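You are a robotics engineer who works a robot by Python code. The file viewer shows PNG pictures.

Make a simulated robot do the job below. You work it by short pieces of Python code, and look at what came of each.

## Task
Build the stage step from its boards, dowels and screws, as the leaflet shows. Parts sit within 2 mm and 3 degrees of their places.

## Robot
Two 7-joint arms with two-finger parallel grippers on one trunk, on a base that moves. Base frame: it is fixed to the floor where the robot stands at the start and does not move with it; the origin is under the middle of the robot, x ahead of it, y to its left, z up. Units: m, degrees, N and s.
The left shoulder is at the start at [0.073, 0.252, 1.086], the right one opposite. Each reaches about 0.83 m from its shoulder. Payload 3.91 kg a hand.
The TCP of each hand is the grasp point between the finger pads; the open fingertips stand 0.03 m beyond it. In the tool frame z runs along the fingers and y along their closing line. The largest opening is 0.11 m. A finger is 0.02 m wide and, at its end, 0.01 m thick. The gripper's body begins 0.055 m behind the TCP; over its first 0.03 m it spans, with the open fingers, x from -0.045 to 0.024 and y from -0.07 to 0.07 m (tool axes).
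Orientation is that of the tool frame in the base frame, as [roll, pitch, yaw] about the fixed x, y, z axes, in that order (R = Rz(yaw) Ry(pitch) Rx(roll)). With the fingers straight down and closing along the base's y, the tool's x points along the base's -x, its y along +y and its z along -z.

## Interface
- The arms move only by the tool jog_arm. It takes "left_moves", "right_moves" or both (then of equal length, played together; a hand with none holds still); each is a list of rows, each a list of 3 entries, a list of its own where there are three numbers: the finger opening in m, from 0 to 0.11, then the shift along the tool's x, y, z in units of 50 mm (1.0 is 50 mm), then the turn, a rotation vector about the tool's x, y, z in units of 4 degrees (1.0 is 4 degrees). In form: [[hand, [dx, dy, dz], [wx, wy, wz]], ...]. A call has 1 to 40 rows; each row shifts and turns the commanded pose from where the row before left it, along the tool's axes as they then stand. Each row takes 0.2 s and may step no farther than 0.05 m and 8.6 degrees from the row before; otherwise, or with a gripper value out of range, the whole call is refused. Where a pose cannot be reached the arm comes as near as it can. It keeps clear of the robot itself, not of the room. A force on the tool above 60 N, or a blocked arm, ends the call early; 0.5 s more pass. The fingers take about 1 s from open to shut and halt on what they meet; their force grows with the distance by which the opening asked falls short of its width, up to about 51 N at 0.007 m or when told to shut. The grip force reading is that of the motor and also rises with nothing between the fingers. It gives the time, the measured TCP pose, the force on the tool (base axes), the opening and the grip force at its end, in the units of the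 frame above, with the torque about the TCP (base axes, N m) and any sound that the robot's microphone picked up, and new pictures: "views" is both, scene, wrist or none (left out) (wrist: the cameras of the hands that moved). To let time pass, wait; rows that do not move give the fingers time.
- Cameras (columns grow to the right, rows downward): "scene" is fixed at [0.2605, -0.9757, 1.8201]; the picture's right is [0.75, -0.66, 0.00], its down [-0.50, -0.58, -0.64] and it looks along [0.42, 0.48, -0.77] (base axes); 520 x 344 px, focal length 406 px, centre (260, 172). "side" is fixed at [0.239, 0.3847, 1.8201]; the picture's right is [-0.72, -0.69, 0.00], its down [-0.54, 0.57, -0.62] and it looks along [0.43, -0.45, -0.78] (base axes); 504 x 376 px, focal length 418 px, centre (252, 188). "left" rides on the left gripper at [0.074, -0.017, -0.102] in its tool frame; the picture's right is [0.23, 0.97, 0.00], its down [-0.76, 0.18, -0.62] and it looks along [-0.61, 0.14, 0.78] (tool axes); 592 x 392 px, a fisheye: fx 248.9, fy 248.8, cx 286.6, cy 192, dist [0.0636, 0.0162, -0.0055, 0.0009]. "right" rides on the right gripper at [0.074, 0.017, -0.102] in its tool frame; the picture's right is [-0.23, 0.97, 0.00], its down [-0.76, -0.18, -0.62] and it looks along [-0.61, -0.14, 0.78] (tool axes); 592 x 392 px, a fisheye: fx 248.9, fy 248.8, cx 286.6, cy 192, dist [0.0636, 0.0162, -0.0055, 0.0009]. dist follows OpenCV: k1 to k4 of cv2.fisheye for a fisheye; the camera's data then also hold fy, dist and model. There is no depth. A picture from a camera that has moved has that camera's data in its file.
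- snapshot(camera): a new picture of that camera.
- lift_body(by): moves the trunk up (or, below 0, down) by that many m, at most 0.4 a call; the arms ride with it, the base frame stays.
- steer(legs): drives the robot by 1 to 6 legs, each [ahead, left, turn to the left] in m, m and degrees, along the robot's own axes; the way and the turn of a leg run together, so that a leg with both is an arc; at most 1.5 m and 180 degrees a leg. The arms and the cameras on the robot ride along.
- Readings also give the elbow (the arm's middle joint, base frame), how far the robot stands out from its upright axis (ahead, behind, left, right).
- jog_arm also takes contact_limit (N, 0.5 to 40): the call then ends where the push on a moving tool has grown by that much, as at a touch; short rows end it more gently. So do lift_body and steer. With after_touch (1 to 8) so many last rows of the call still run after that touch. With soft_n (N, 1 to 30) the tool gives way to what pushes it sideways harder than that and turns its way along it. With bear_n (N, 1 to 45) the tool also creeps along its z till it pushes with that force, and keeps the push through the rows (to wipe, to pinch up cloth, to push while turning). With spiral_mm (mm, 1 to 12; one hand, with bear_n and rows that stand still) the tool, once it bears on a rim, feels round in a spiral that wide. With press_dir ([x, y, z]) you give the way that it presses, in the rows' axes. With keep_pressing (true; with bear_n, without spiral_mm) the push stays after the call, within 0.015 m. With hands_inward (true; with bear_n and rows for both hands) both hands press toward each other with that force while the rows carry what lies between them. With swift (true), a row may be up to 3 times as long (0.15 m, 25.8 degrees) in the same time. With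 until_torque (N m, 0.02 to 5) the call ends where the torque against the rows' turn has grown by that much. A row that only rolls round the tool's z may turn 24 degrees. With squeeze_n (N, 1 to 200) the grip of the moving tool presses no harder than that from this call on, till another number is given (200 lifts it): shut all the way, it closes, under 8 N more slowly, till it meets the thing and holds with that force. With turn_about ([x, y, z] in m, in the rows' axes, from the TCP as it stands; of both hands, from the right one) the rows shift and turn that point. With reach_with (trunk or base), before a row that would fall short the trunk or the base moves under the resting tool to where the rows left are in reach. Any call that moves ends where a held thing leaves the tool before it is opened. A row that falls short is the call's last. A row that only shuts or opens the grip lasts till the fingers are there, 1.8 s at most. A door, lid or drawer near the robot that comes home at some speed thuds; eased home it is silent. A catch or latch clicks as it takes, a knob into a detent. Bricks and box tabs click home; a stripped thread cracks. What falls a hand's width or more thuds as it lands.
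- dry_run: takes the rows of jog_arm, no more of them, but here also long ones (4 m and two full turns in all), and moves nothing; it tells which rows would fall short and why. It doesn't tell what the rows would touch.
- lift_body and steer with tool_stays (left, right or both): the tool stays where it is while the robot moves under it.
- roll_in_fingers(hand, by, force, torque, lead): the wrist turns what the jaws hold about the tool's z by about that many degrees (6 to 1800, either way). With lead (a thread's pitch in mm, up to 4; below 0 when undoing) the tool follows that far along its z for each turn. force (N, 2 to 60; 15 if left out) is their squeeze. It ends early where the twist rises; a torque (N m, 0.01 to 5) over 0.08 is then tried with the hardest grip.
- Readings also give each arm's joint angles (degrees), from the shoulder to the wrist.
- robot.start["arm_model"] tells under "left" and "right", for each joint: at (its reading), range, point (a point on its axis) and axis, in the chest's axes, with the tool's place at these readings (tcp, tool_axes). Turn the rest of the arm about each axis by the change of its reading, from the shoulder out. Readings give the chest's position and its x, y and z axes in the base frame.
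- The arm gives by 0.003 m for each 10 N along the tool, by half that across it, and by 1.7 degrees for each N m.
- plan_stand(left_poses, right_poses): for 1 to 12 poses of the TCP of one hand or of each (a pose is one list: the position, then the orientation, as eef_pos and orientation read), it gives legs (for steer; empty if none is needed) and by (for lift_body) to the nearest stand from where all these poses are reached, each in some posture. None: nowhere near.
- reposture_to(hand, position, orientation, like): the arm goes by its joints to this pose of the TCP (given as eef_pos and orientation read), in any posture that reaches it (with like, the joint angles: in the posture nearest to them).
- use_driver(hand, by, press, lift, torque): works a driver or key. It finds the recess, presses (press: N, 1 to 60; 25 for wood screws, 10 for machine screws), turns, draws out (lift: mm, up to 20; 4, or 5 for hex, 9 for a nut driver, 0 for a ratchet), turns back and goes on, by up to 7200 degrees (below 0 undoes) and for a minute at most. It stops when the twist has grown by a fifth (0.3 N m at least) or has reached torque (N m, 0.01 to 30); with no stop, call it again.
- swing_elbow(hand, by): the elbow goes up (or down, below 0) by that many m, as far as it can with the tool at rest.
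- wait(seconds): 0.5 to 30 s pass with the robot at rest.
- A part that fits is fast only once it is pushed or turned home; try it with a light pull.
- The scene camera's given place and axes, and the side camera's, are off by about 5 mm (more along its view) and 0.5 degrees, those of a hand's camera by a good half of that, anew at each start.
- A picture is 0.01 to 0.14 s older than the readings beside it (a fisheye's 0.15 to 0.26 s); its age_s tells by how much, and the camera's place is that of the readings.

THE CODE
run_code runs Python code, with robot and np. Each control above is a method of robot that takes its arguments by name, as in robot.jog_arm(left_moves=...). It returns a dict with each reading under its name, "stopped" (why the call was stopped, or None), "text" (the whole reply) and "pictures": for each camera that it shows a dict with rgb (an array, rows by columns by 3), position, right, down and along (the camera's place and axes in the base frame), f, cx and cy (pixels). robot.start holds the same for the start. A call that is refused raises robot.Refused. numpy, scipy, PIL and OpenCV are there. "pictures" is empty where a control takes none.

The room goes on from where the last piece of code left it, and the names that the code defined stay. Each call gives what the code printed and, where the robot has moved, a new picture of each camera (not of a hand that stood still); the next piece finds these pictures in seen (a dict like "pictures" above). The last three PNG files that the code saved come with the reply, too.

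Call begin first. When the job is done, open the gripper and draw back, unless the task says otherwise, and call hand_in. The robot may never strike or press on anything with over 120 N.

Request:
begin()

```text
The code runs in /workdir/runs/start0.
clock: 0.0
left_eef_pos: [0.4326, -0.0048, 1.0311]
left_orientation: [180.0, 0.1, 180.0]
left_ft_force: [-0.2, 0.2, 0.5]
left_torque: [0.01, 0.0, 0.02]
left_gripper_width: 0.1099
left_finger_force: 0.0
left_joint angles: [134.9, 12.8, -82.7, 98.9, -74.6, 97.9, -91.9]
left_elbow: [0.3933, 0.2962, 1.1715]
right_eef_pos: [0.363, -0.4922, 1.034]
right_orientation: [180.0, 0.0, 180.0]
right_ft_force: [0.2, -0.5, -0.4]
right_torque: [-0.01, 0.0, 0.0]
right_gripper_width: 0.11
right_finger_force: 0.0
right_joint angles: [32.9, 88.6, 24.0, 113.6, 99.8, -114.5, 25.5]
right_elbow: [0.1014, -0.5837, 1.0923]
trunk travel left (down, up): [-0.35, 0.164]
robot x, y, heading: [-0.0023, -0.0004, 0.1]
stands out: [0.485, 0.306, 0.353, 0.649]
chest position: [0.0569, 0.001, 1.0955]
chest axes: [[0.8595, 0.0, -0.5112], [0.0, 1.0, 0.0], [0.5112, 0.0, 0.8595]]
at 0 s; pictures: scene, right, left, side
```

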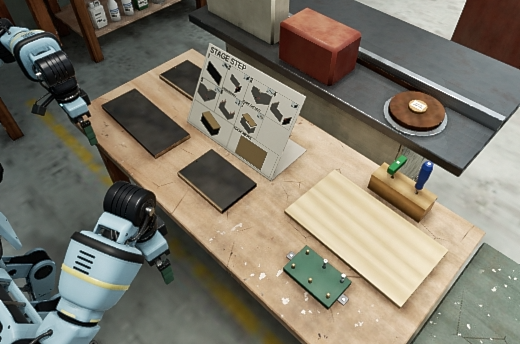

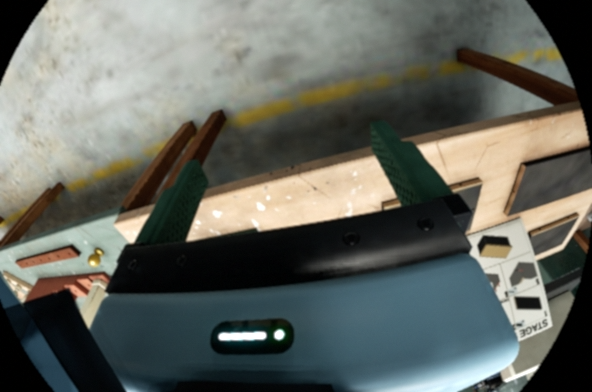

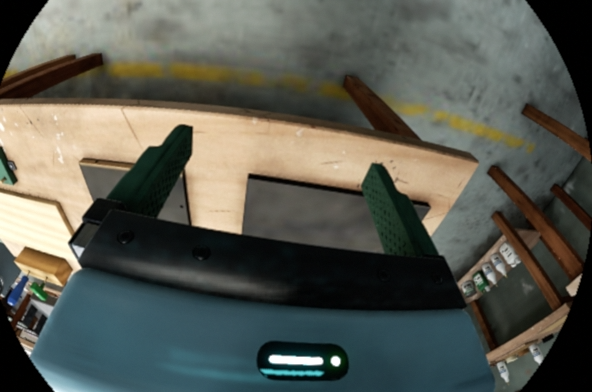

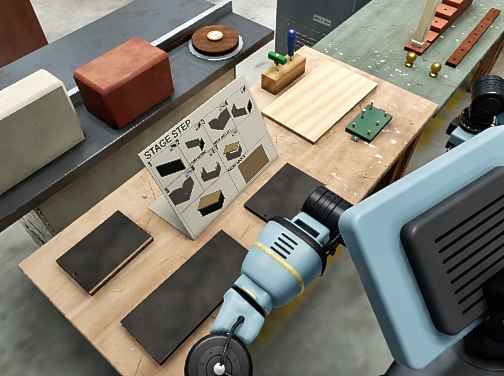

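```python
import numpy as np, cv2, json
from PIL import Image
s=robot.start
print(s.keys())
print(s['text'])
print(s['arm_model'])
for k,p in s['pictures'].items():
    print(k,{a:(b if a!='rgb' else b.shape) for a,b in p.items()})
def up(img,name,box=None,sc=3):
    if box is not None: img=img[box[1]:box[3],box[0]:box[2]]
    Image.fromarray(cv2.resize(np.ascontiguousarray(img),None,fx=sc,fy=sc,interpolation=cv2.INTER_CUBIC)).save(name)
up(s['pictures']['scene']['rgb'],'a.png',sc=3)
up(s['pictures']['side']['rgb'],'b.png',sc=3)
import time
```

```text
dict_keys(['stopped', 'text', 'clock', 'left_eef_pos', 'left_orientation', 'left_ft_force', 'left_torque', 'left_gripper_width', 'left_finger_force', 'left_joint angles', 'left_elbow', 'right_eef_pos', 'right_orientation', 'right_ft_force', 'right_torque', 'right_gripper_width', 'right_finger_force', 'right_joint angles', 'right_elbow', 'trunk travel left (down, up)', 'robot x, y, heading', 'stands out', 'chest position', 'chest axes', 'pictures', 'arm_model'])
clock: 0.0
left_eef_pos: [0.4326, -0.0048, 1.0311]
left_orientation: [180.0, 0.1, 180.0]
left_ft_force: [-0.2, 0.2, 0.5]
left_torque: [0.01, 0.0, 0.02]
left_gripper_width: 0.1099
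left_finger_force: 0.0
left_joint angles: [134.9, 12.8, -82.7, 98.9, -74.6, 97.9, -91.9]
left_elbow: [0.3933, 0.2962, 1.1715]
right_eef_pos: [0.363, -0.4922, 1.034]
right_orientation: [180.0, 0.0, 180.0]
right_ft_force: [0.2, -0.5, -0.4]
right_torque: [-0.01, 0.0, 0.0]
right_gripper_width: 0.11
right_finger_force: 0.0
right_joint angles: [32.9, 88.6, 24.0, 113.6, 99.8, -114.5, 25.5]
right_elbow: [0.1014, -0.5837, 1.0923]
trunk travel left (down, up): [-0.35, 0.164]
robot x, y, heading: [-0.0023, -0.0004, 0.1]
stands out: [0.485, 0.306, 0.353, 0.649]
chest position: [0.0569, 0.001, 1.0955]
chest axes: [[0.8595, 0.0, -0.5112], [0.0, 1.0, 0.0], [0.5112, 0.0, 0.8595]]
{'left': {'at': [134.93, 12.81, -82.66, 98.94, -74.57, 97.95, -91.86], 'range': [[-66.0, 170.0], [-23.0, 147.0], [-147.0, 147.0], [2.0, 144.0], [-164.0, 164.0], [-115.0, 115.0], [-172.0, 172.0]], 'point': [[0.02, 0.182, 0.0], [0.02, 0.252, 0.0], [0.0889, 0.2741, 0.0688], [0.2517, 0.2968, 0.2366], [0.2683, 0.2015, 0.2715], [0.2594, -0.0052, 0.2998], [0.2875, -0.0053, 0.2525]], 'axis': [[0.0, -1.0, 0.0], [-0.7063, 0.0, 0.708], [-0.6903, -0.2217, -0.6887], [0.7205, -0.1246, -0.6821], [0.0427, 0.9898, -0.1357], [0.8589, 0.033, 0.5111], [-0.5114, 0.0002, 0.8593]], 'slides': [False, False, False, False, False, False, False], 'tcp': [0.3565, -0.0053, 0.1365], 'tool_axes': [[-0.8593, -0.0006, -0.5114], [-0.0005, 1.0, -0.0005], [0.5114, -0.0002, -0.8593]]}, 'right': {'at': [32.9, 88.62, 24.04, 113.58, 99.77, -114.47, 25.51], 'range': [[-66.0, 170.0], [-23.0, 147.0], [-147.0, 147.0], [2.0, 144.0], [-164.0, 164.0], [-115.0, 115.0], [-172.0, 172.0]], 'point': [[0.02, -0.182, 0.0], [0.02, -0.252, 0.0], [0.0213, -0.3518, -0.002], [0.0407, -0.585, 0.0184], [0.0963, -0.5742, 0.1042], [0.1996, -0.4925, 0.2663], [0.2277, -0.4925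, 0.2191]], 'axis': [[0.0, -1.0, 0.0], [-0.8396, 0.0, -0.5432], [0.0131, -0.9997, -0.0202], [-0.838, -0.022, 0.5452], [0.4947, 0.391, 0.7761], [0.3692, -0.903, 0.2196], [0.5112, 0.0, -0.8594]], 'slides': [False, False, False, False, False, False, False], 'tcp': [0.2967, -0.4925, 0.103], 'tool_axes': [[-0.8594, 0.0013, -0.5112], [0.0011, 1.0, 0.0007], [0.5112, 0.0, -0.8594]]}}
scene {'position': array([ 0.2605, -0.9757,  1.8201]), 'right': array([ 0.7531, -0.6579,  0.    ]), 'down': array([-0.5038, -0.5767, -0.6431]), 'along': array([ 0.4231,  0.4843, -0.7658]), 'f': 405.5, 'cx': 260.0, 'cy': 172.0, 'age_s': 0.049, 'rgb': (344, 520, 3)}
right {'position': array([ 0.2911, -0.4753,  1.1354]), 'right': array([2.290e-01, 9.735e-01, 4.000e-04]), 'down': array([ 0.7603, -0.1791,  0.6244]), 'along': array([ 0.6079, -0.1427, -0.7811]), 'f': 248.9, 'cx': 286.6, 'cy': 192.0, 'fy': 248.8, 'dist': array([ 0.0636,  0.0162, -0.0055,  0.0009]), 'model': 'fisheye', 'age_s': 0.243, 'rgb': (392, 592, 3)}
left {'position': array([ 0.3588, -0.0235,  1.1323]), 'right': array([-2.289e-01,  9.734e-01, -8.000e-04]), 'down': array([0.7612, 0.1796, 0.6232]), 'along': array([ 0.6068,  0.142 , -0.7821]), 'f': 248.9, 'cx': 286.6, 'cy': 192.0, 'fy': 248.8, 'dist': array([ 0.0636,  0.0162, -0.0055,  0.0009]), 'model': 'fisheye', 'age_s': 0.244, 'rgb': (392, 592, 3)}
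side {'position': array([0.239 , 0.3847, 1.8201]), 'right': array([-0.7241, -0.6897,  0.    ]), 'down': array([-0.54 ,  0.567, -0.622]), 'along': array([ 0.429 , -0.4504, -0.783 ]), 'f': 417.5, 'cx': 252.0, 'cy': 188.0, 'age_s': 0.052, 'rgb': (376, 504, 3)}
at 0 s; pictures: a.png, b.png
```

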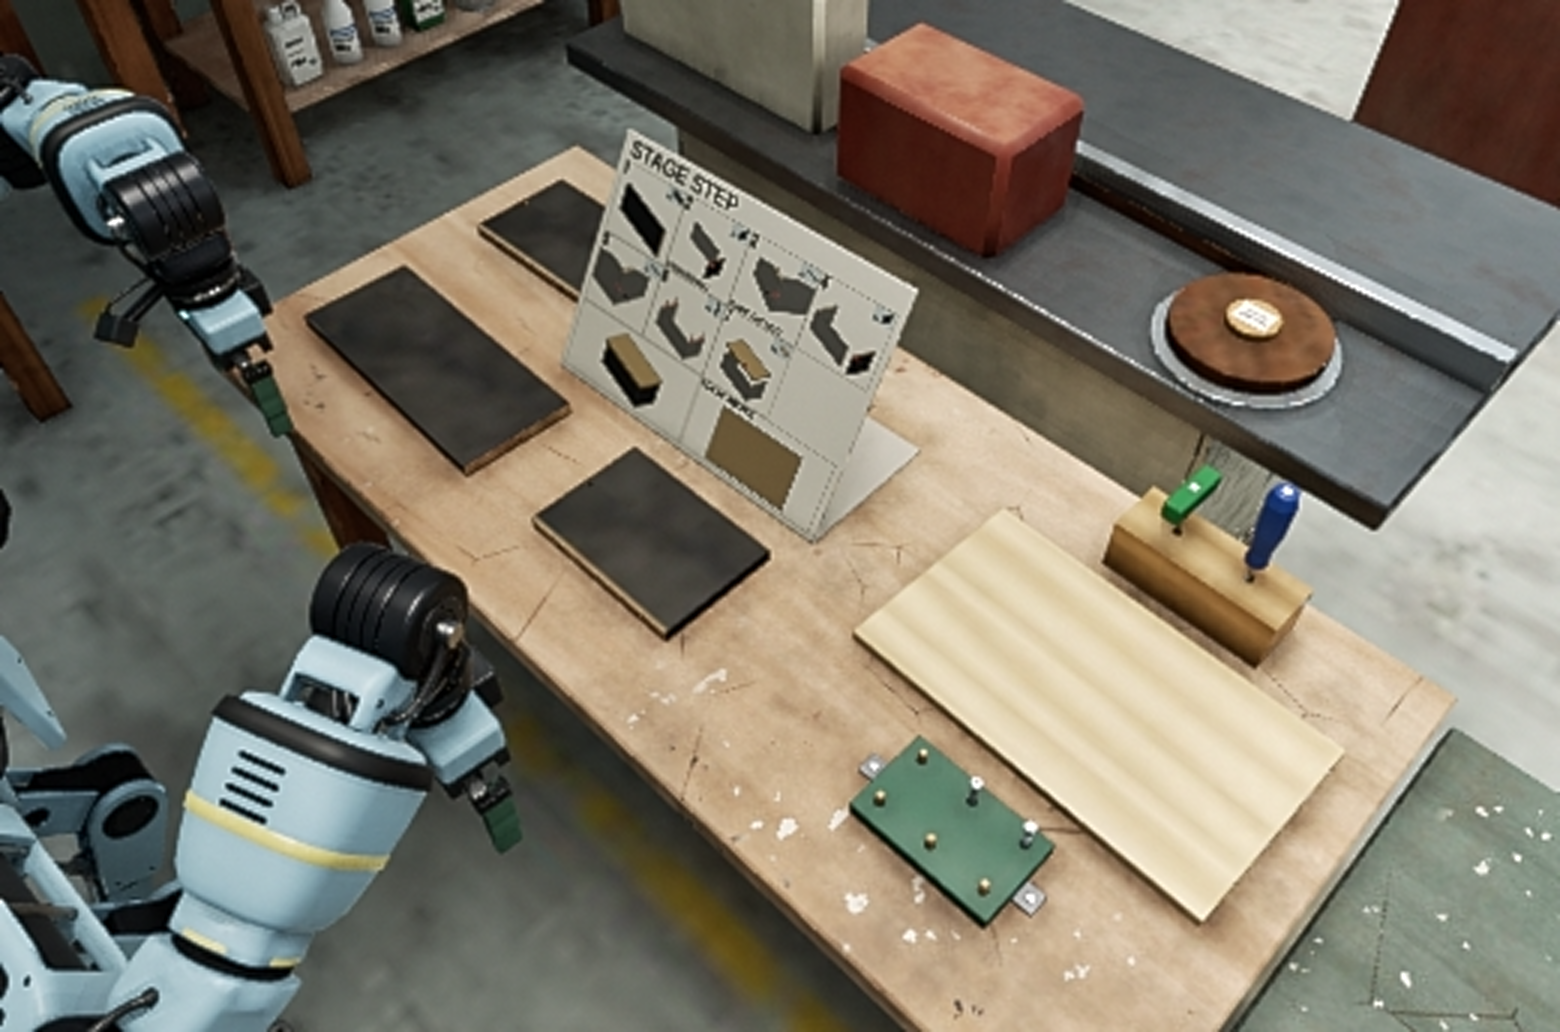

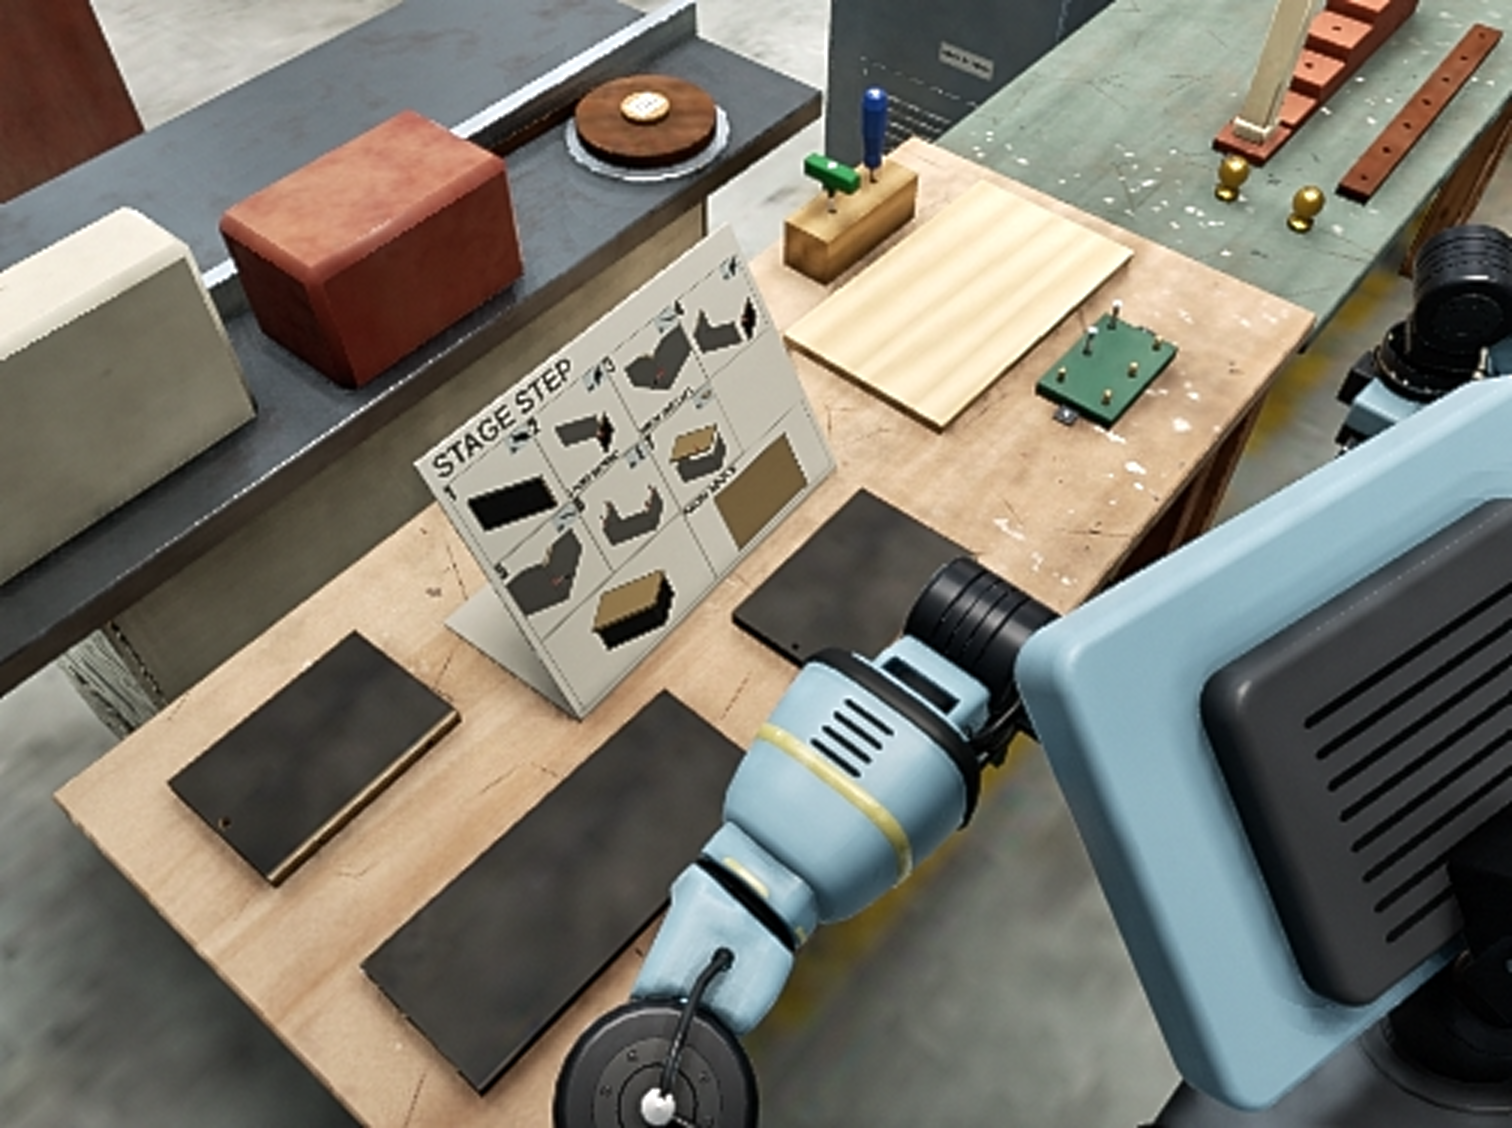

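```python
lib = r'''
import numpy as np, cv2, pickle, os, time
from PIL import Image
from scipy.spatial.transform import Rotation as Rot
np.set_printoptions(precision=4,suppress=True,linewidth=160)
A=np.array
def up(img,name,box=None,sc=3,gam=1.0):
    if isinstance(img,dict): img=img['rgb']
    if box is not None: img=img[box[1]:box[3],box[0]:box[2]]
    if gam!=1.0: img=(255*(img/255.)**gam).astype(np.uint8)
    Image.fromarray(cv2.resize(np.ascontiguousarray(img),None,fx=sc,fy=sc,interpolation=cv2.INTER_CUBIC)).save(name)
def unit(v): v=A(v,float); return v/np.linalg.norm(v)
def camR(c): return np.stack([c['right'],c['down'],c['along']],1)
def ray(c,u,v):
    x=(u-c['cx'])/c['f']; y=(v-c['cy'])/c.get('fy',c['f'])
    if c.get('model')=='fisheye':
        td=np.hypot(x,y); k=c['dist']; t=td
        for i in range(30):
            t2=t*t; t=t-(t*(1+k[0]*t2+k[1]*t2**2+k[2]*t2**3+k[3]*t2**4)-td)/(1+3*k[0]*t2+5*k[1]*t2**2+7*k[2]*t2**3+9*k[3]*t2**4)
        d=A([np.sin(t)*x/max(td,1e-12),np.sin(t)*y/max(td,1e-12),np.cos(t)])
    else: d=A([x,y,1.])
    return A(c['position'],float),unit(camR(c)@d)
def proj(c,P):
    P=A(P,float); q=(P-c['position'])@camR(c)
    if c.get('model')=='fisheye':
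        r=np.hypot(q[...,0],q[...,1])+1e-12; t=np.arctan2(r,q[...,2]); k=c['dist']; t2=t*t
        td=t*(1+k[0]*t2+k[1]*t2**2+k[2]*t2**3+k[3]*t2**4)
        return np.stack([c['cx']+c['f']*td*q[...,0]/r,c['cy']+c['fy']*td*q[...,1]/r],-1)
    return np.stack([c['cx']+c['f']*q[...,0]/q[...,2],c['cy']+c['f']*q[...,1]/q[...,2]],-1)
def onz(c,u,v,z):
    o,d=ray(c,u,v); return o+d*(z-o[2])/d[2]
def onplane(c,u,v,p,n):
    o,d=ray(c,u,v); return o+d*((A(p)-o)@A(n))/(d@A(n))
def tri(*obs):
    M=np.zeros((3,3)); b=np.zeros(3); rs=[ray(*o) for o in obs]
    for o,d in rs:
        Pm=np.eye(3)-np.outer(d,d); M+=Pm; b+=Pm@o
    p=np.linalg.solve(M,b)
    return p,[round(float(np.linalg.norm(np.cross(p-o,d)))*1000,1) for o,d in rs]
def ortho(c,p0,ex,ey,w,h,res,name=None,gam=1.0,grid=None):
    # picture of the plane through p0 (centre); ex to the right, ey downward
    nx,ny=int(w/res),int(h/res)
    X,Y=np.meshgrid((np.arange(nx)-nx/2)*res,(np.arange(ny)-ny/2)*res)
    P=A(p0)+X[...,None]*A(ex)+Y[...,None]*A(ey)
    uv=proj(c,P).astype(np.float32)
    im=cv2.remap(c['rgb'],uv[...,0],uv[...,1],cv2.INTER_CUBIC)
    if gam!=1.0: im=(255*(im/255.)**gam).astype(np.uint8)
    if name: Image.fromarray(im).save(name)
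    return im
def Rof(o): return Rot.from_euler('xyz',o,degrees=True).as_matrix()
def eul(R): return Rot.from_matrix(R).as_euler('xyz',degrees=True)
def rv(v): return Rot.from_rotvec(np.radians(A(v,float))).as_matrix()
def Rzy(z,y):
    z=unit(z); y=A(y,float); y=unit(y-z*(y@z)); return np.stack([np.cross(y,z),y,z],1)
def Rzx(z,x):
    z=unit(z); x=A(x,float); x=unit(x-z*(x@z)); return np.stack([x,np.cross(z,x),z],1)
'''
open('lib.py','w').write(lib); exec(lib)
S0=s['pictures']['scene']; D0=s['pictures']['side']
def t3(a,b): return tri((S0,(a[0]-1)/3,(a[1]-1)/3),(D0,(b[0]-1)/3,(b[1]-1)/3))
pts={'table far left':((579,146),(54,797)),'table far right':((1455,700),(916,137)),
'A1':((561,180),(170,783)),'A2':((478,226),(272,877)),
'L1':((404,265),(361,967)),'L2':((305,316),(481,1088)),'L3':((569,403),(666,689)),
'B1':((636,447),(733,617)),'B2':((770,553),(862,489)),
'T1':((1007,507),(785,333)),'T2':((853,633),(940,423)),'T3':((1201,915),(1133,253)),'T4':((1343,749),(986,181)),
'leaf tl':((629,129),(414,463)),'leaf tr':((918,290),(728,224)),'leaf bl':((562,366),(581,717)),'leaf br':((814,540),(836,467)),
'green':((1194,487),(832,170)),'blue':((1287,490),(875,93)),
'd1':((922,755),(1061,372)),'d2':((880,797),(1107,394)),'d3':((930,840),(1133,368)),'d4':((984,885),(1157,342)),'s1':((976,783),(1092,331)),'s2':((1029,827),(1115,303))}
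for k,(a,b) in pts.items(): print(k,*t3(a,b))
```

```text
table far left [1.0891 0.433  0.7785] [2.1, 2.1]
table far right [ 1.1785 -0.9361  0.7886] [2.7, 2.7]
A1 [1.0058 0.3521 0.8   ] [4.0, 4.0]
A2 [0.8596 0.3389 0.7991] [4.4, 4.4]
L1 [0.7397 0.3323 0.7972] [3.4, 3.4]
L2 [0.5921 0.3242 0.7969] [3.0, 3.0]
L3 [ 0.7534 -0.0306  0.8   ] [2.4, 2.4]
B1 [ 0.7702 -0.1386  0.7966] [0.8, 0.8]
B2 [ 0.7861 -0.3587  0.798 ] [2.6, 2.6]
T1 [ 1.0198 -0.4848  0.8027] [0.4, 0.4]
T2 [ 0.7831 -0.4936  0.8011] [5.0, 5.0]
T3 [ 0.7982 -0.9046  0.8064] [0.4, 0.4]
T4 [ 1.0279 -0.8957  0.8096] [0.3, 0.3]
leaf tl [0.9406 0.0615 1.0482] [4.4, 4.4]
leaf tr [ 0.9828 -0.3554  1.0476] [1.7, 1.7]
leaf bl [0.7935 0.0427 0.7866] [4.9, 4.9]
leaf br [ 0.8365 -0.3714  0.7884] [0.4, 0.4]
green [ 1.0921 -0.6448  0.9187] [0.6, 0.6]
blue [ 1.097  -0.7261  0.9825] [2.4, 2.4]
d1 [ 0.7268 -0.6432  0.8173] [2.9, 2.9]
d2 [ 0.6673 -0.6486  0.8181] [2.6, 2.6]
d3 [ 0.671  -0.7072  0.8174] [1.8, 1.8]
d4 [ 0.6762 -0.7665  0.8166] [1.4, 1.4]
s1 [ 0.7309 -0.7024  0.8409] [1.7, 1.7]
s2 [ 0.7366 -0.7614  0.8418] [3.9, 3.9]
at 0 s; pictures: none, as the robot has not moved
```

```python
ims=[]
for c in (S0,D0):
    im=ortho(c,[0.8,-0.25,0.787],[0,-1,0],[-1,0,0],1.6,0.9,0.001).copy()
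    for y in np.arange(-1.0,0.56,0.1):
        u=int(round(800-(y+0.25)*1000)); cv2.line(im,(u,0),(u,899),(0,255,255),1); cv2.putText(im,'%.1f'%y,(u+2,12),0,0.45,(255,255,0),1)
    for x in np.arange(0.4,1.25,0.1):
        v=int(round(450-(x-0.8)*1000)); cv2.line(im,(0,v),(1599,v),(0,255,255),1); cv2.putText(im,'%.1f'%x,(2,v-2),0,0.45,(255,255,0),1)
    ims.append(im)
Image.fromarray(ims[0]).save('a.png');Image.fromarray(ims[1]).save('b.png')
import inspect
print([m for m in dir(robot) if not m.startswith('_')])
for m in ['jog_arm','dry_run','plan_stand','reposture_to','use_driver','steer','lift_body','snapshot','roll_in_fingers','swing_elbow','wait']:
    try: print(m,inspect.signature(getattr(robot,m)))
    except Exception as e: print(m,e)
```

```text
['Refused', 'start']
jog_arm (**given)
dry_run (**given)
plan_stand (**given)
reposture_to (**given)
use_driver (**given)
steer (**given)
lift_body (**given)
snapshot (**given)
roll_in_fingers (**given)
swing_elbow (**given)
wait (**given)
at 0 s; pictures: a.png, b.png
```

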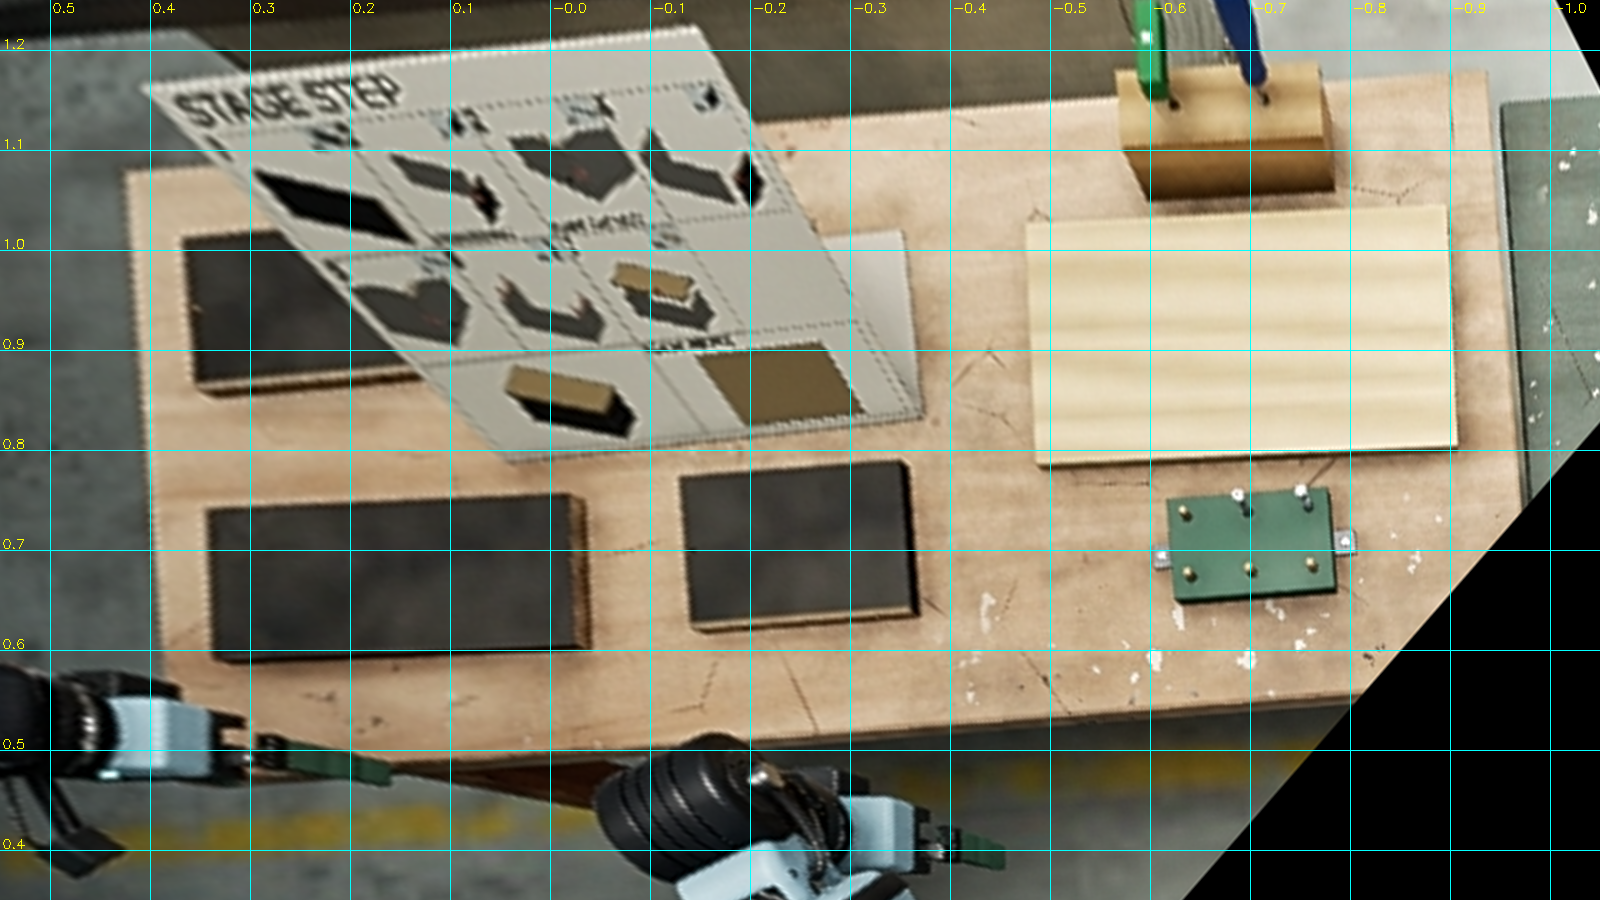

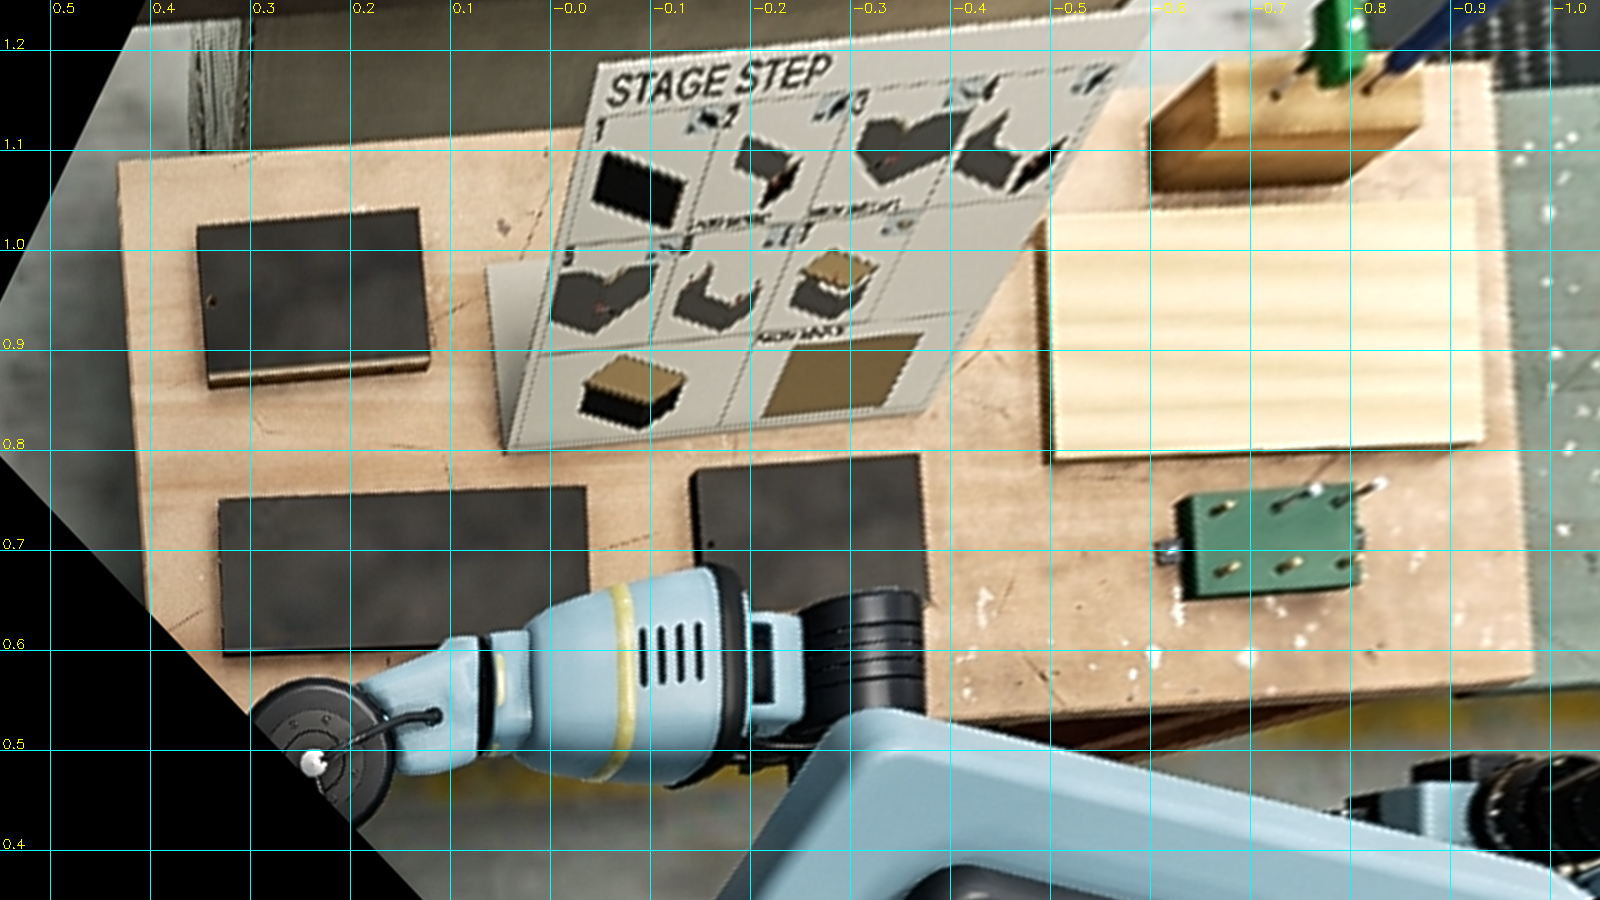

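```python
lib2 = r'''
ST={'r':robot.start}
GR={'left':0.11,'right':0.11}
def upd(r):
    ST['r']=r; return r
def pose(h):
    r=ST['r']; return A(r[h+'_eef_pos'],float),Rof(r[h+'_orientation'])
def brief(r=None,hs=('left','right')):
    r=r or ST['r']
    if r.get('stopped'): print('STOPPED:',r['stopped'])
    for h in hs:
        print(h,'p',r[h+'_eef_pos'],'o',r[h+'_orientation'],'F',r[h+'_ft_force'],'T',r[h+'_torque'],'w',r[h+'_gripper_width'],'g',r[h+'_finger_force'],'q',r[h+'_joint angles'],'el',r[h+'_elbow'])
def extra(r):
    keys=('clock','left_','right_','trunk travel','robot x','stands out','chest ')
    for l in r['text'].split('\n'):
        if not l.startswith(keys): print('  >',l)
def seg(p0,R0,p1,R1,w,step=0.03,astep=6.0,n=None):
    d=A(p1,float)-p0; rvv=Rot.from_matrix(R0.T@R1).as_rotvec()
    if n is None: n=max(1,int(np.ceil(max(np.linalg.norm(d)/step,np.degrees(np.linalg.norm(rvv))/astep)-1e-9)))
    rows=[]; R=R0.copy(); dR=Rot.from_rotvec(rvv/n).as_matrix()
    for i in range(n):
        rows.append([float(w),(R.T@d/n/0.05).tolist(),(np.degrees(rvv/n)/4).tolist()]); R=R@dR
    return rows
def still(w,n=1): return [[float(w),[0,0,0],[0,0,0]] for i in range(n)]
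def jog(h,rows,**kw):
    kw.setdefault('views','none')
    r=None
    for i in range(0,len(rows),40):
        r=upd(robot.jog_arm(**{h+'_moves':rows[i:i+40]},**kw))
        if r.get('stopped'): break
    GR[h]=rows[-1][0]
    return r
def go(h,p=None,R=None,w=None,step=0.03,astep=6.0,quiet=False,hold=0,**kw):
    p0,R0=pose(h); p=p0 if p is None else A(p,float); R=R0 if R is None else R; w=GR[h] if w is None else w
    r=jog(h,seg(p0,R0,p,R,w,step,astep)+still(w,hold),**kw)
    p1,R1=pose(h); e=np.linalg.norm(p1-p)*1000; ea=np.degrees(np.linalg.norm(Rot.from_matrix(R1.T@R).as_rotvec()))
    if not quiet or r.get('stopped') or e>4 or ea>2:
        print('go %s err %.1fmm %.1fdeg'%(h,e,ea)); brief(r,(h,)); extra(r)
    return r
def rel(h,d,**kw): 
    p0,R0=pose(h); return go(h,p0+A(d,float),**kw)
def dry(h,*wps):
    p0,R0=pose(h); rows=[]
    for p,R in wps:
        rows+=seg(p0,R0,p,R,GR[h],0.08,15); p0,R0=A(p,float),R
    r=robot.dry_run(**{h+'_moves':rows}); print(r['text']); return r
def grip(h,w,**kw):
    r=jog(h,still(w,1),**kw); brief(r,(h,)); extra(r); return r
def snap(c): return robot.snapshot(camera=c)['pictures'][c]
def P6(p,R): return [float(x) for x in p]+[float(x) for x in eul(R)]
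def plan(left=None,right=None):
    kw={}
    if left: kw['left_poses']=[P6(*a) for a in left]
    if right: kw['right_poses']=[P6(*a) for a in right]
    r=robot.plan_stand(**kw); print(r['text']); return r
CAMO={'left':A([0.074,-0.017,-0.102]),'right':A([0.074,0.017,-0.102])}
'''
open('lib2.py','w').write(lib2); exec(lib2)
Rl=Rzy([0.64,0.06,-0.77],[-0.09,1,0])
print(Rl)
cam=A([0.70,-0.17,1.02])
for h in ('left','right'):
    p=cam-Rl@CAMO[h]; print(h,p)
    dry(h,(p,Rl))
plan(right=[(p,Rl)])
plan(left=[(p,Rl)])
```

```text
[[-0.7646 -0.0912  0.6381]
 [-0.0688  0.9958  0.0598]
 [-0.6409  0.0018 -0.7677]]
left [ 0.8201 -0.1419  0.9892]
left hand would fall short: row 4, 5, 6 (row 4: the arm would meet the robot's body; short by 0.046 m and 4.0 degrees; no clear posture reaches the last pose from here; it does with the base 0.141 m ahead and -0.141 to the left; with reach_with the robot looks for a place from which the rows are in reach)
right [ 0.8232 -0.1757  0.9891]
right hand would fall short: row 7, 8 (row 7: joint 2 at its end (1 is at the shoulder); short by 0.048 m and 4.0 degrees; another posture of the arm reaches the last pose; with reach_with the robot looks for a place from which the rows are in reach)
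legs: [[0.15, 0.0, 0.0]]
by: 0.0
legs: [[0.225, -0.15, 0.0]]
by: 0.0
at 0 s; pictures: scene, side
```

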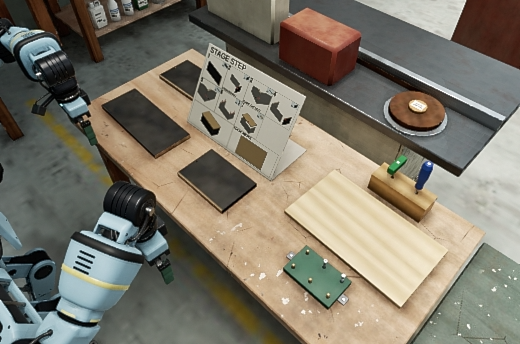

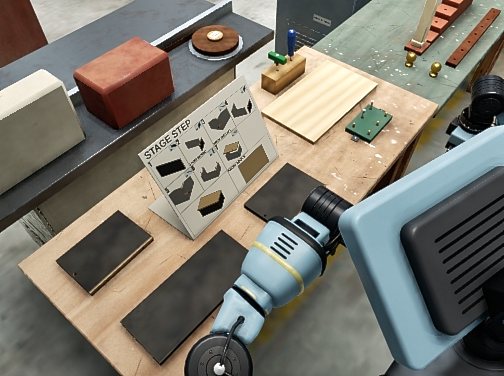

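```python
lib3 = r'''
AM=robot.start['arm_model']
def chest(r=None):
    r=r or ST['r']; return A(r['chest position'],float),A(r['chest axes'],float).T
def fk(h,q,ch=None,full=False):
    m=AM[h]; R=np.eye(3); t=np.zeros(3); pts=[];ax=[]
    for i in range(7):
        a=unit(m['axis'][i]); p=A(m['point'][i]); pts.append(R@p+t); ax.append(R@a)
        Ri=Rot.from_rotvec(a*np.radians(q[i]-m['at'][i])).as_matrix()
        t=t+R@(p-Ri@p); R=R@Ri
    c,C=ch or chest()
    P=c+C@(R@A(m['tcp'])+t); RR=C@R@A(m['tool_axes']).T
    if full: return P,RR,A([c+C@x for x in pts]),A([C@x for x in ax])
    return P,RR
def ik(h,p,R,q0,ch=None,it=60,mar=3):
    q=A(q0,float).copy(); rg=A(AM[h]['range']); lo=rg[:,0]+mar; hi=rg[:,1]-mar
    for k in range(it):
        P,RR,pts,ax=fk(h,q,ch,True)
        e=np.r_[p-P,0.3*Rot.from_matrix(R@RR.T).as_rotvec()]
        if np.linalg.norm(e)<2e-4: return q,True
        J=np.r_[np.cross(ax,P-pts).T,0.3*ax.T]
        fr=np.ones(7,bool)
        for _ in range(3):
            Jf=J*fr; dq=np.degrees(Jf.T@np.linalg.solve(Jf@Jf.T+1e-4*np.eye(6),e))
            bad=((q<=lo+1e-6)&(dq<0))|((q>=hi-1e-6)&(dq>0))
            if not bad.any(): break
            fr&=~bad
        m=np.abs(dq).max()
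        if m>25: dq*=25/m
        q=np.clip(q+dq,lo,hi)
    return q,False
def margin(h,q):
    rg=A(AM[h]['range']); return np.minimum(q-rg[:,0],rg[:,1]-q)
def iks(h,p,R,ch=None,n=30,seed=0,show=5):
    rs=np.random.RandomState(seed); rg=A(AM[h]['range']); out=[]
    for i in range(n):
        q,ok=ik(h,A(p,float),R,rs.uniform(rg[:,0]*0.8+rg[:,1]*0.2,rg[:,1]*0.8+rg[:,0]*0.2),ch)
        if ok: out.append((margin(h,q).min(),q,fk(h,q,ch,True)[2][3]))
    out.sort(key=lambda a:-a[0])
    for o in out[:show]: print('  m %.0f'%o[0],np.round(o[1]),'el',np.round(o[2],2))
    return out
def qof(h): return A(ST['r'][h+'_joint angles'],float)
'''
open('lib3.py','w').write(lib3); exec(lib3)
for h in ('left','right'):
    print(fk(h,qof(h)),pose(h))
    P,RR,pts,ax=fk(h,qof(h),full=True); print(pts)
p0,R0=pose('left')
R1=rv([0,35,0])@R0
dry('left',(p0+A([0,0.05,0]),R1))
```

```text
(array([ 0.4333, -0.0044,  1.0302]), array([[-1.    , -0.0007,  0.0001],
       [-0.0006,  1.    , -0.0005],
       [-0.0001, -0.0005, -1.    ]])) (array([ 0.4326, -0.0048,  1.0311]), array([[-1.    ,  0.    ,  0.0017],
       [ 0.    ,  1.    ,  0.    ],
       [-0.0017,  0.    , -1.    ]]))
[[ 0.0741  0.183   1.0853]
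 [ 0.0741  0.253   1.0853]
 [ 0.1685  0.2751  1.1091]
 [ 0.3942  0.2977  1.17  ]
 [ 0.4264  0.2024  1.1914]
 [ 0.4334 -0.0043  1.2202]
 [ 0.4334 -0.0044  1.1652]]
(array([ 0.3644, -0.4914,  1.0321]), array([[-1.    ,  0.0006, -0.0013],
       [ 0.0006,  1.    ,  0.0004],
       [ 0.0013,  0.0004, -1.    ]])) (array([ 0.363 , -0.4922,  1.034 ]), array([[-1.,  0.,  0.],
       [ 0.,  1.,  0.],
       [ 0.,  0., -1.]]))
[[ 0.0741 -0.181   1.0853]
 [ 0.0741 -0.251   1.0853]
 [ 0.0742 -0.3508  1.0829]
 [ 0.1013 -0.584   1.0904]
 [ 0.193  -0.5732  1.1356]
 [ 0.3647 -0.4914  1.2221]
 [ 0.3646 -0.4914  1.1671]]
every row is in reach
at 0 s; pictures: scene, side
```

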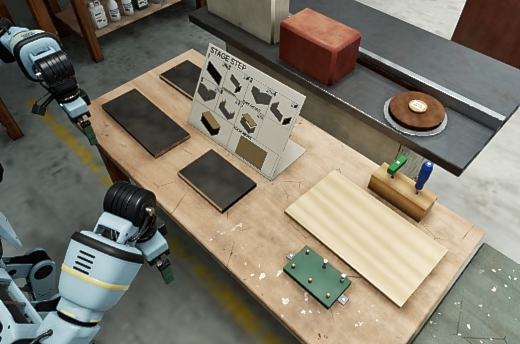

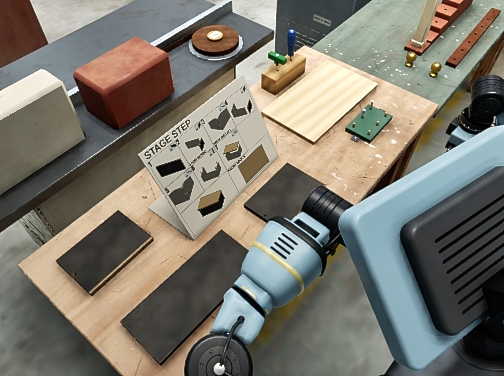

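```python
go('left',p0+A([0,0.05,0]),R1)
c=snap('left'); up(c,'a.png',sc=2,gam=0.7)
```

```text
go left err 1.8mm 0.1deg
left p [0.4313, 0.0439, 1.0309] o [-179.9, -34.9, -180.0] F [0.3, -0.2, 0.6] T [0.01, 0.0, 0.02] w 0.1099 g 0.1 q [134.3, 15.8, -91.0, 82.3, -44.3, 106.6, -106.9] el [0.3931, 0.3145, 1.1582]
  > left joints allow a turn about the tool's z of: [70.0, -310.0]
at 2 s; pictures: scene, left, side, a.png
```

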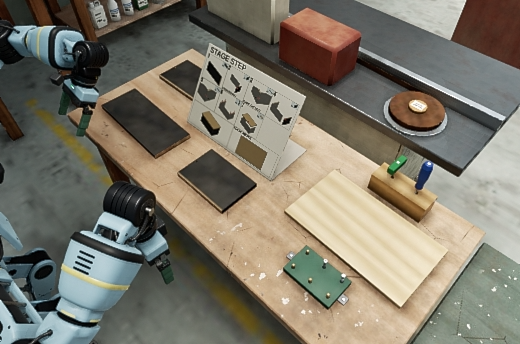

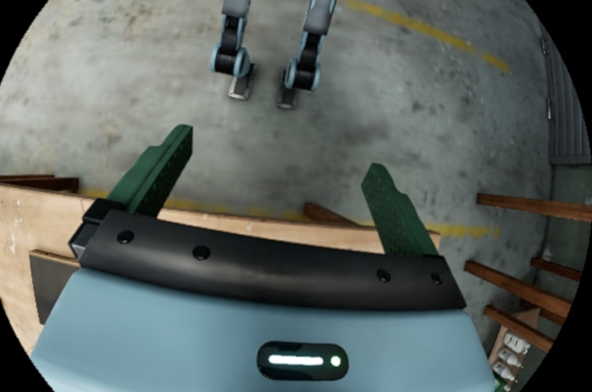

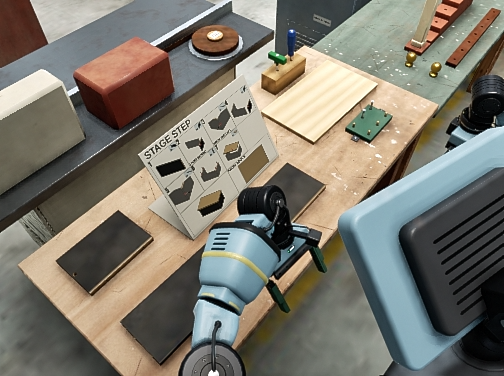

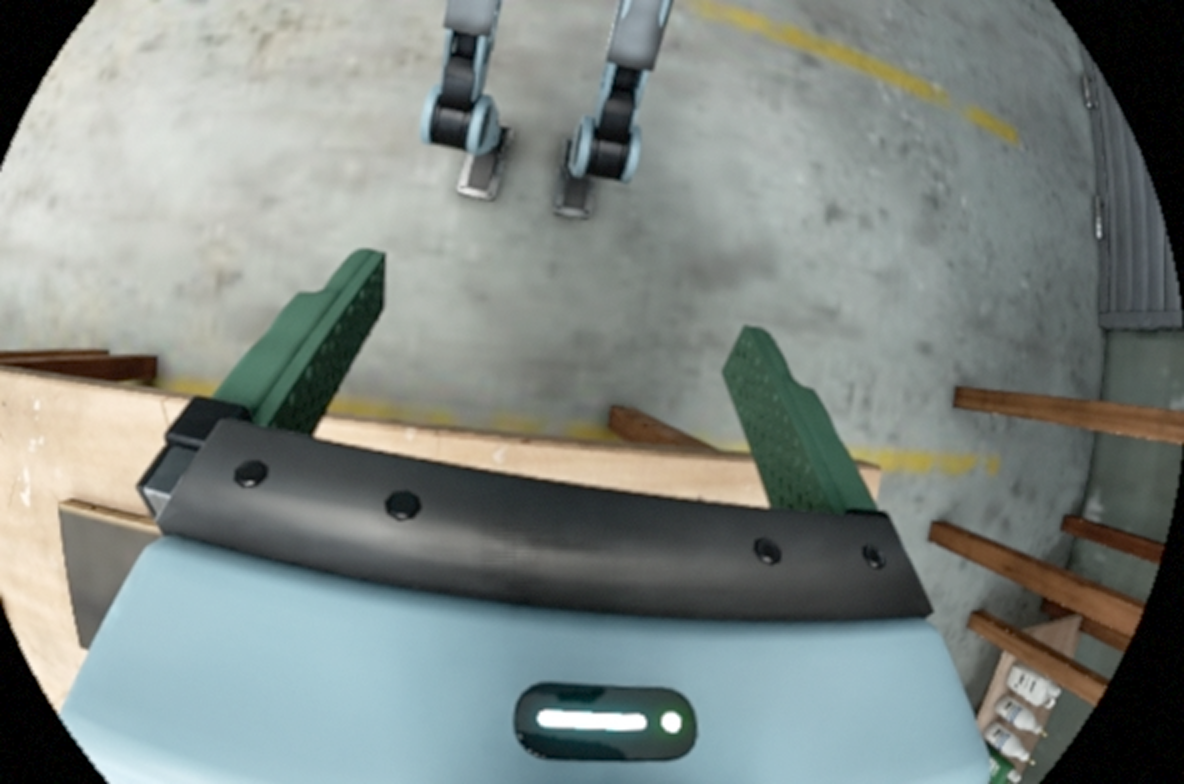

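```python
go('left',A([0.42,0.12,1.05]),R0)
r=upd(robot.steer(legs=[[0.18,0,3.7]])); print(r['text'])
cam=A([0.70,-0.17,1.02]); p=cam-Rl@CAMO['right']
dry('right',(p,Rl)); o=iks('right',p,Rl)
```

```text
go left err 0.8mm 0.4deg
left p [0.4206, 0.1204, 1.0496] o [179.9, -0.2, -179.8] F [-0.1, -0.2, 0.8] T [0.01, -0.01, 0.01] w 0.1099 g 0.0 q [145.4, 34.4, -90.4, 113.1, -65.9, 94.5, -100.3] el [0.341, 0.4164, 1.205]
  > left joints allow a turn about the tool's z of: [70.0, -280.0]
clock: 5.4
left_eef_pos: [0.5952, 0.1543, 1.0497]
left_orientation: [179.9, -0.1, -175.8]
left_ft_force: [0.0, 0.2, -0.4]
left_torque: [-0.02, 0.03, -0.01]
left_gripper_width: 0.1099
left_finger_force: 0.0
left_joint angles: [145.3, 34.3, -90.4, 113.1, -66.1, 94.4, -100.3]
left_elbow: [0.4937, 0.4419, 1.2057]
right_eef_pos: [0.5795, -0.4608, 1.0309]
right_orientation: [180.0, 0.0, -176.2]
right_ft_force: [0.3, -0.5, 0.2]
right_torque: [-0.02, 0.05, 0.0]
right_gripper_width: 0.11
right_finger_force: 0.1
right_joint angles: [33.1, 88.8, 24.2, 113.5, 100.0, -114.5, 25.5]
right_elbow: [0.325, -0.5702, 1.0913]
trunk travel left (down, up): [-0.348, 0.166]
robot x, y, heading: [0.1812, 0.0048, 4.1]
stands out: [0.467, 0.306, 0.476, 0.649]
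chest position: [0.2406, 0.0103, 1.0947]
chest axes: [[0.856, 0.0585, -0.5136], [-0.0682, 0.9977, -0.0001], [0.5124, 0.0351, 0.858]]
every row is in reach
  m 36 [ 117.   46.  -76.  106. -123.   79. -122.] el [ 0.54 -0.44  1.07]
  m 28 [ 142.   46. -108.  106. -113.   63. -113.] el [ 0.53 -0.44  1.17]
  m 24 [ 101.   41.  -54.  106. -132.   91. -131.] el [ 0.55 -0.42  1.01]
  m 19 [ 94.  36. -43. 106.  42. -96.  44.] el [ 0.55 -0.4   0.97]
  m 18 [ 93.  35. -42. 106.  42. -97.  43.] el [ 0.55 -0.4   0.97]
at 5 s; pictures: scene, right, left, side
```

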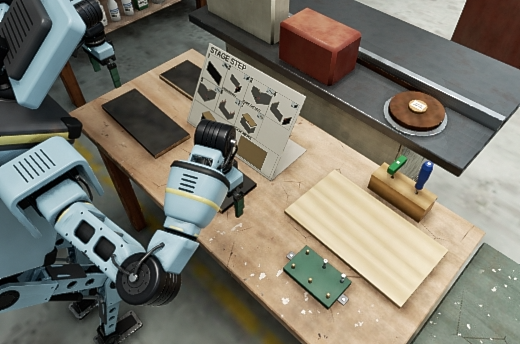

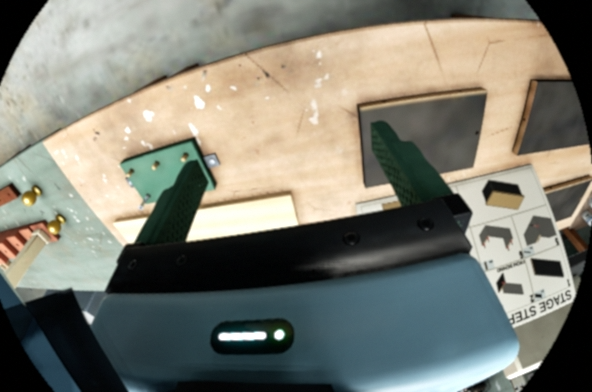

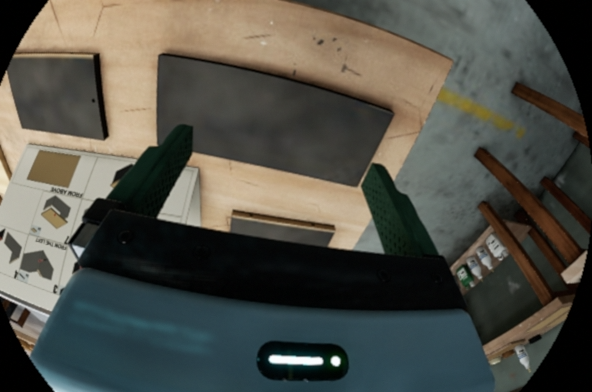

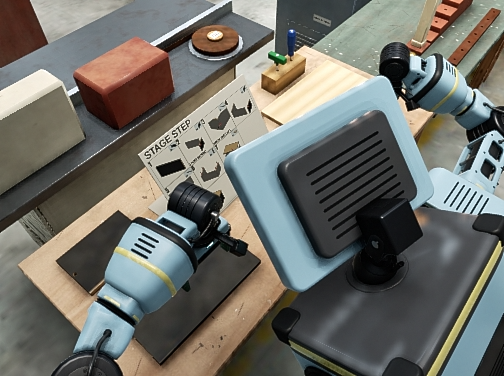

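```python
LBL=A([0.7935,0.0427,0.7866]);LBR=A([0.8365,-0.3714,0.7884]);LTL=A([0.9406,0.0615,1.0482]);LTR=A([0.9828,-0.3554,1.0476])
Lc=(LBL+LBR+LTL+LTR)/4; Lex=unit(LBR-LBL+LTR-LTL); Ley=unit(LBL-LTL+LBR-LTR); Ln=np.cross(Lex,Ley); print(Lc,Lex,Ley,Ln)
def leafpose(h,a,b,dist,tilt=12):
    # look at leaflet point (a right, b down), from dist along the normal
    z=np.cos(np.radians(tilt))*Ln+np.sin(np.radians(tilt))*Ley
    R=Rzy(z,-Lex); cam=Lc+a*Lex+b*Ley-dist*Ln
    p=cam-R@CAMO[h]; return p,R
p,R=leafpose('right',0.0,0.02,0.21); print(p,R,'tip clr',-(p+0.03*R[:,2]-Lc)@Ln)
dry('right',(p,R))
go('right',p,R)
c=snap('right'); ortho(c,Lc,Lex,Ley,0.46,0.34,0.0003,'a.png');
```

```text
[ 0.8883 -0.1557  0.9177] [ 0.102  -0.9948  0.0014] [-0.49   -0.0581 -0.8698] [ 0.8653  0.088  -0.4934]
[ 0.8233 -0.1796  0.9917] [[-0.6599 -0.101   0.7446]
 [-0.0687  0.9949  0.074 ]
 [-0.7482 -0.0023 -0.6634]] tip clr 0.06551597367922694
every row is in reach
go right err 2.4mm 0.2deg
right p [0.8218, -0.1812, 0.9924] o [-180.0, 48.5, -174.4] F [-0.3, -0.2, 0.9] T [-0.02, 0.0, -0.03] w 0.11 g 0.0 q [-22.8, 138.1, 49.0, 111.6, 57.1, -49.1, 84.1] el [0.5114, -0.4333, 1.2253]
  > right joints allow a turn about the tool's z of: [100.0, -260.0]
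at 9 s; pictures: scene, right, side, a.png
```

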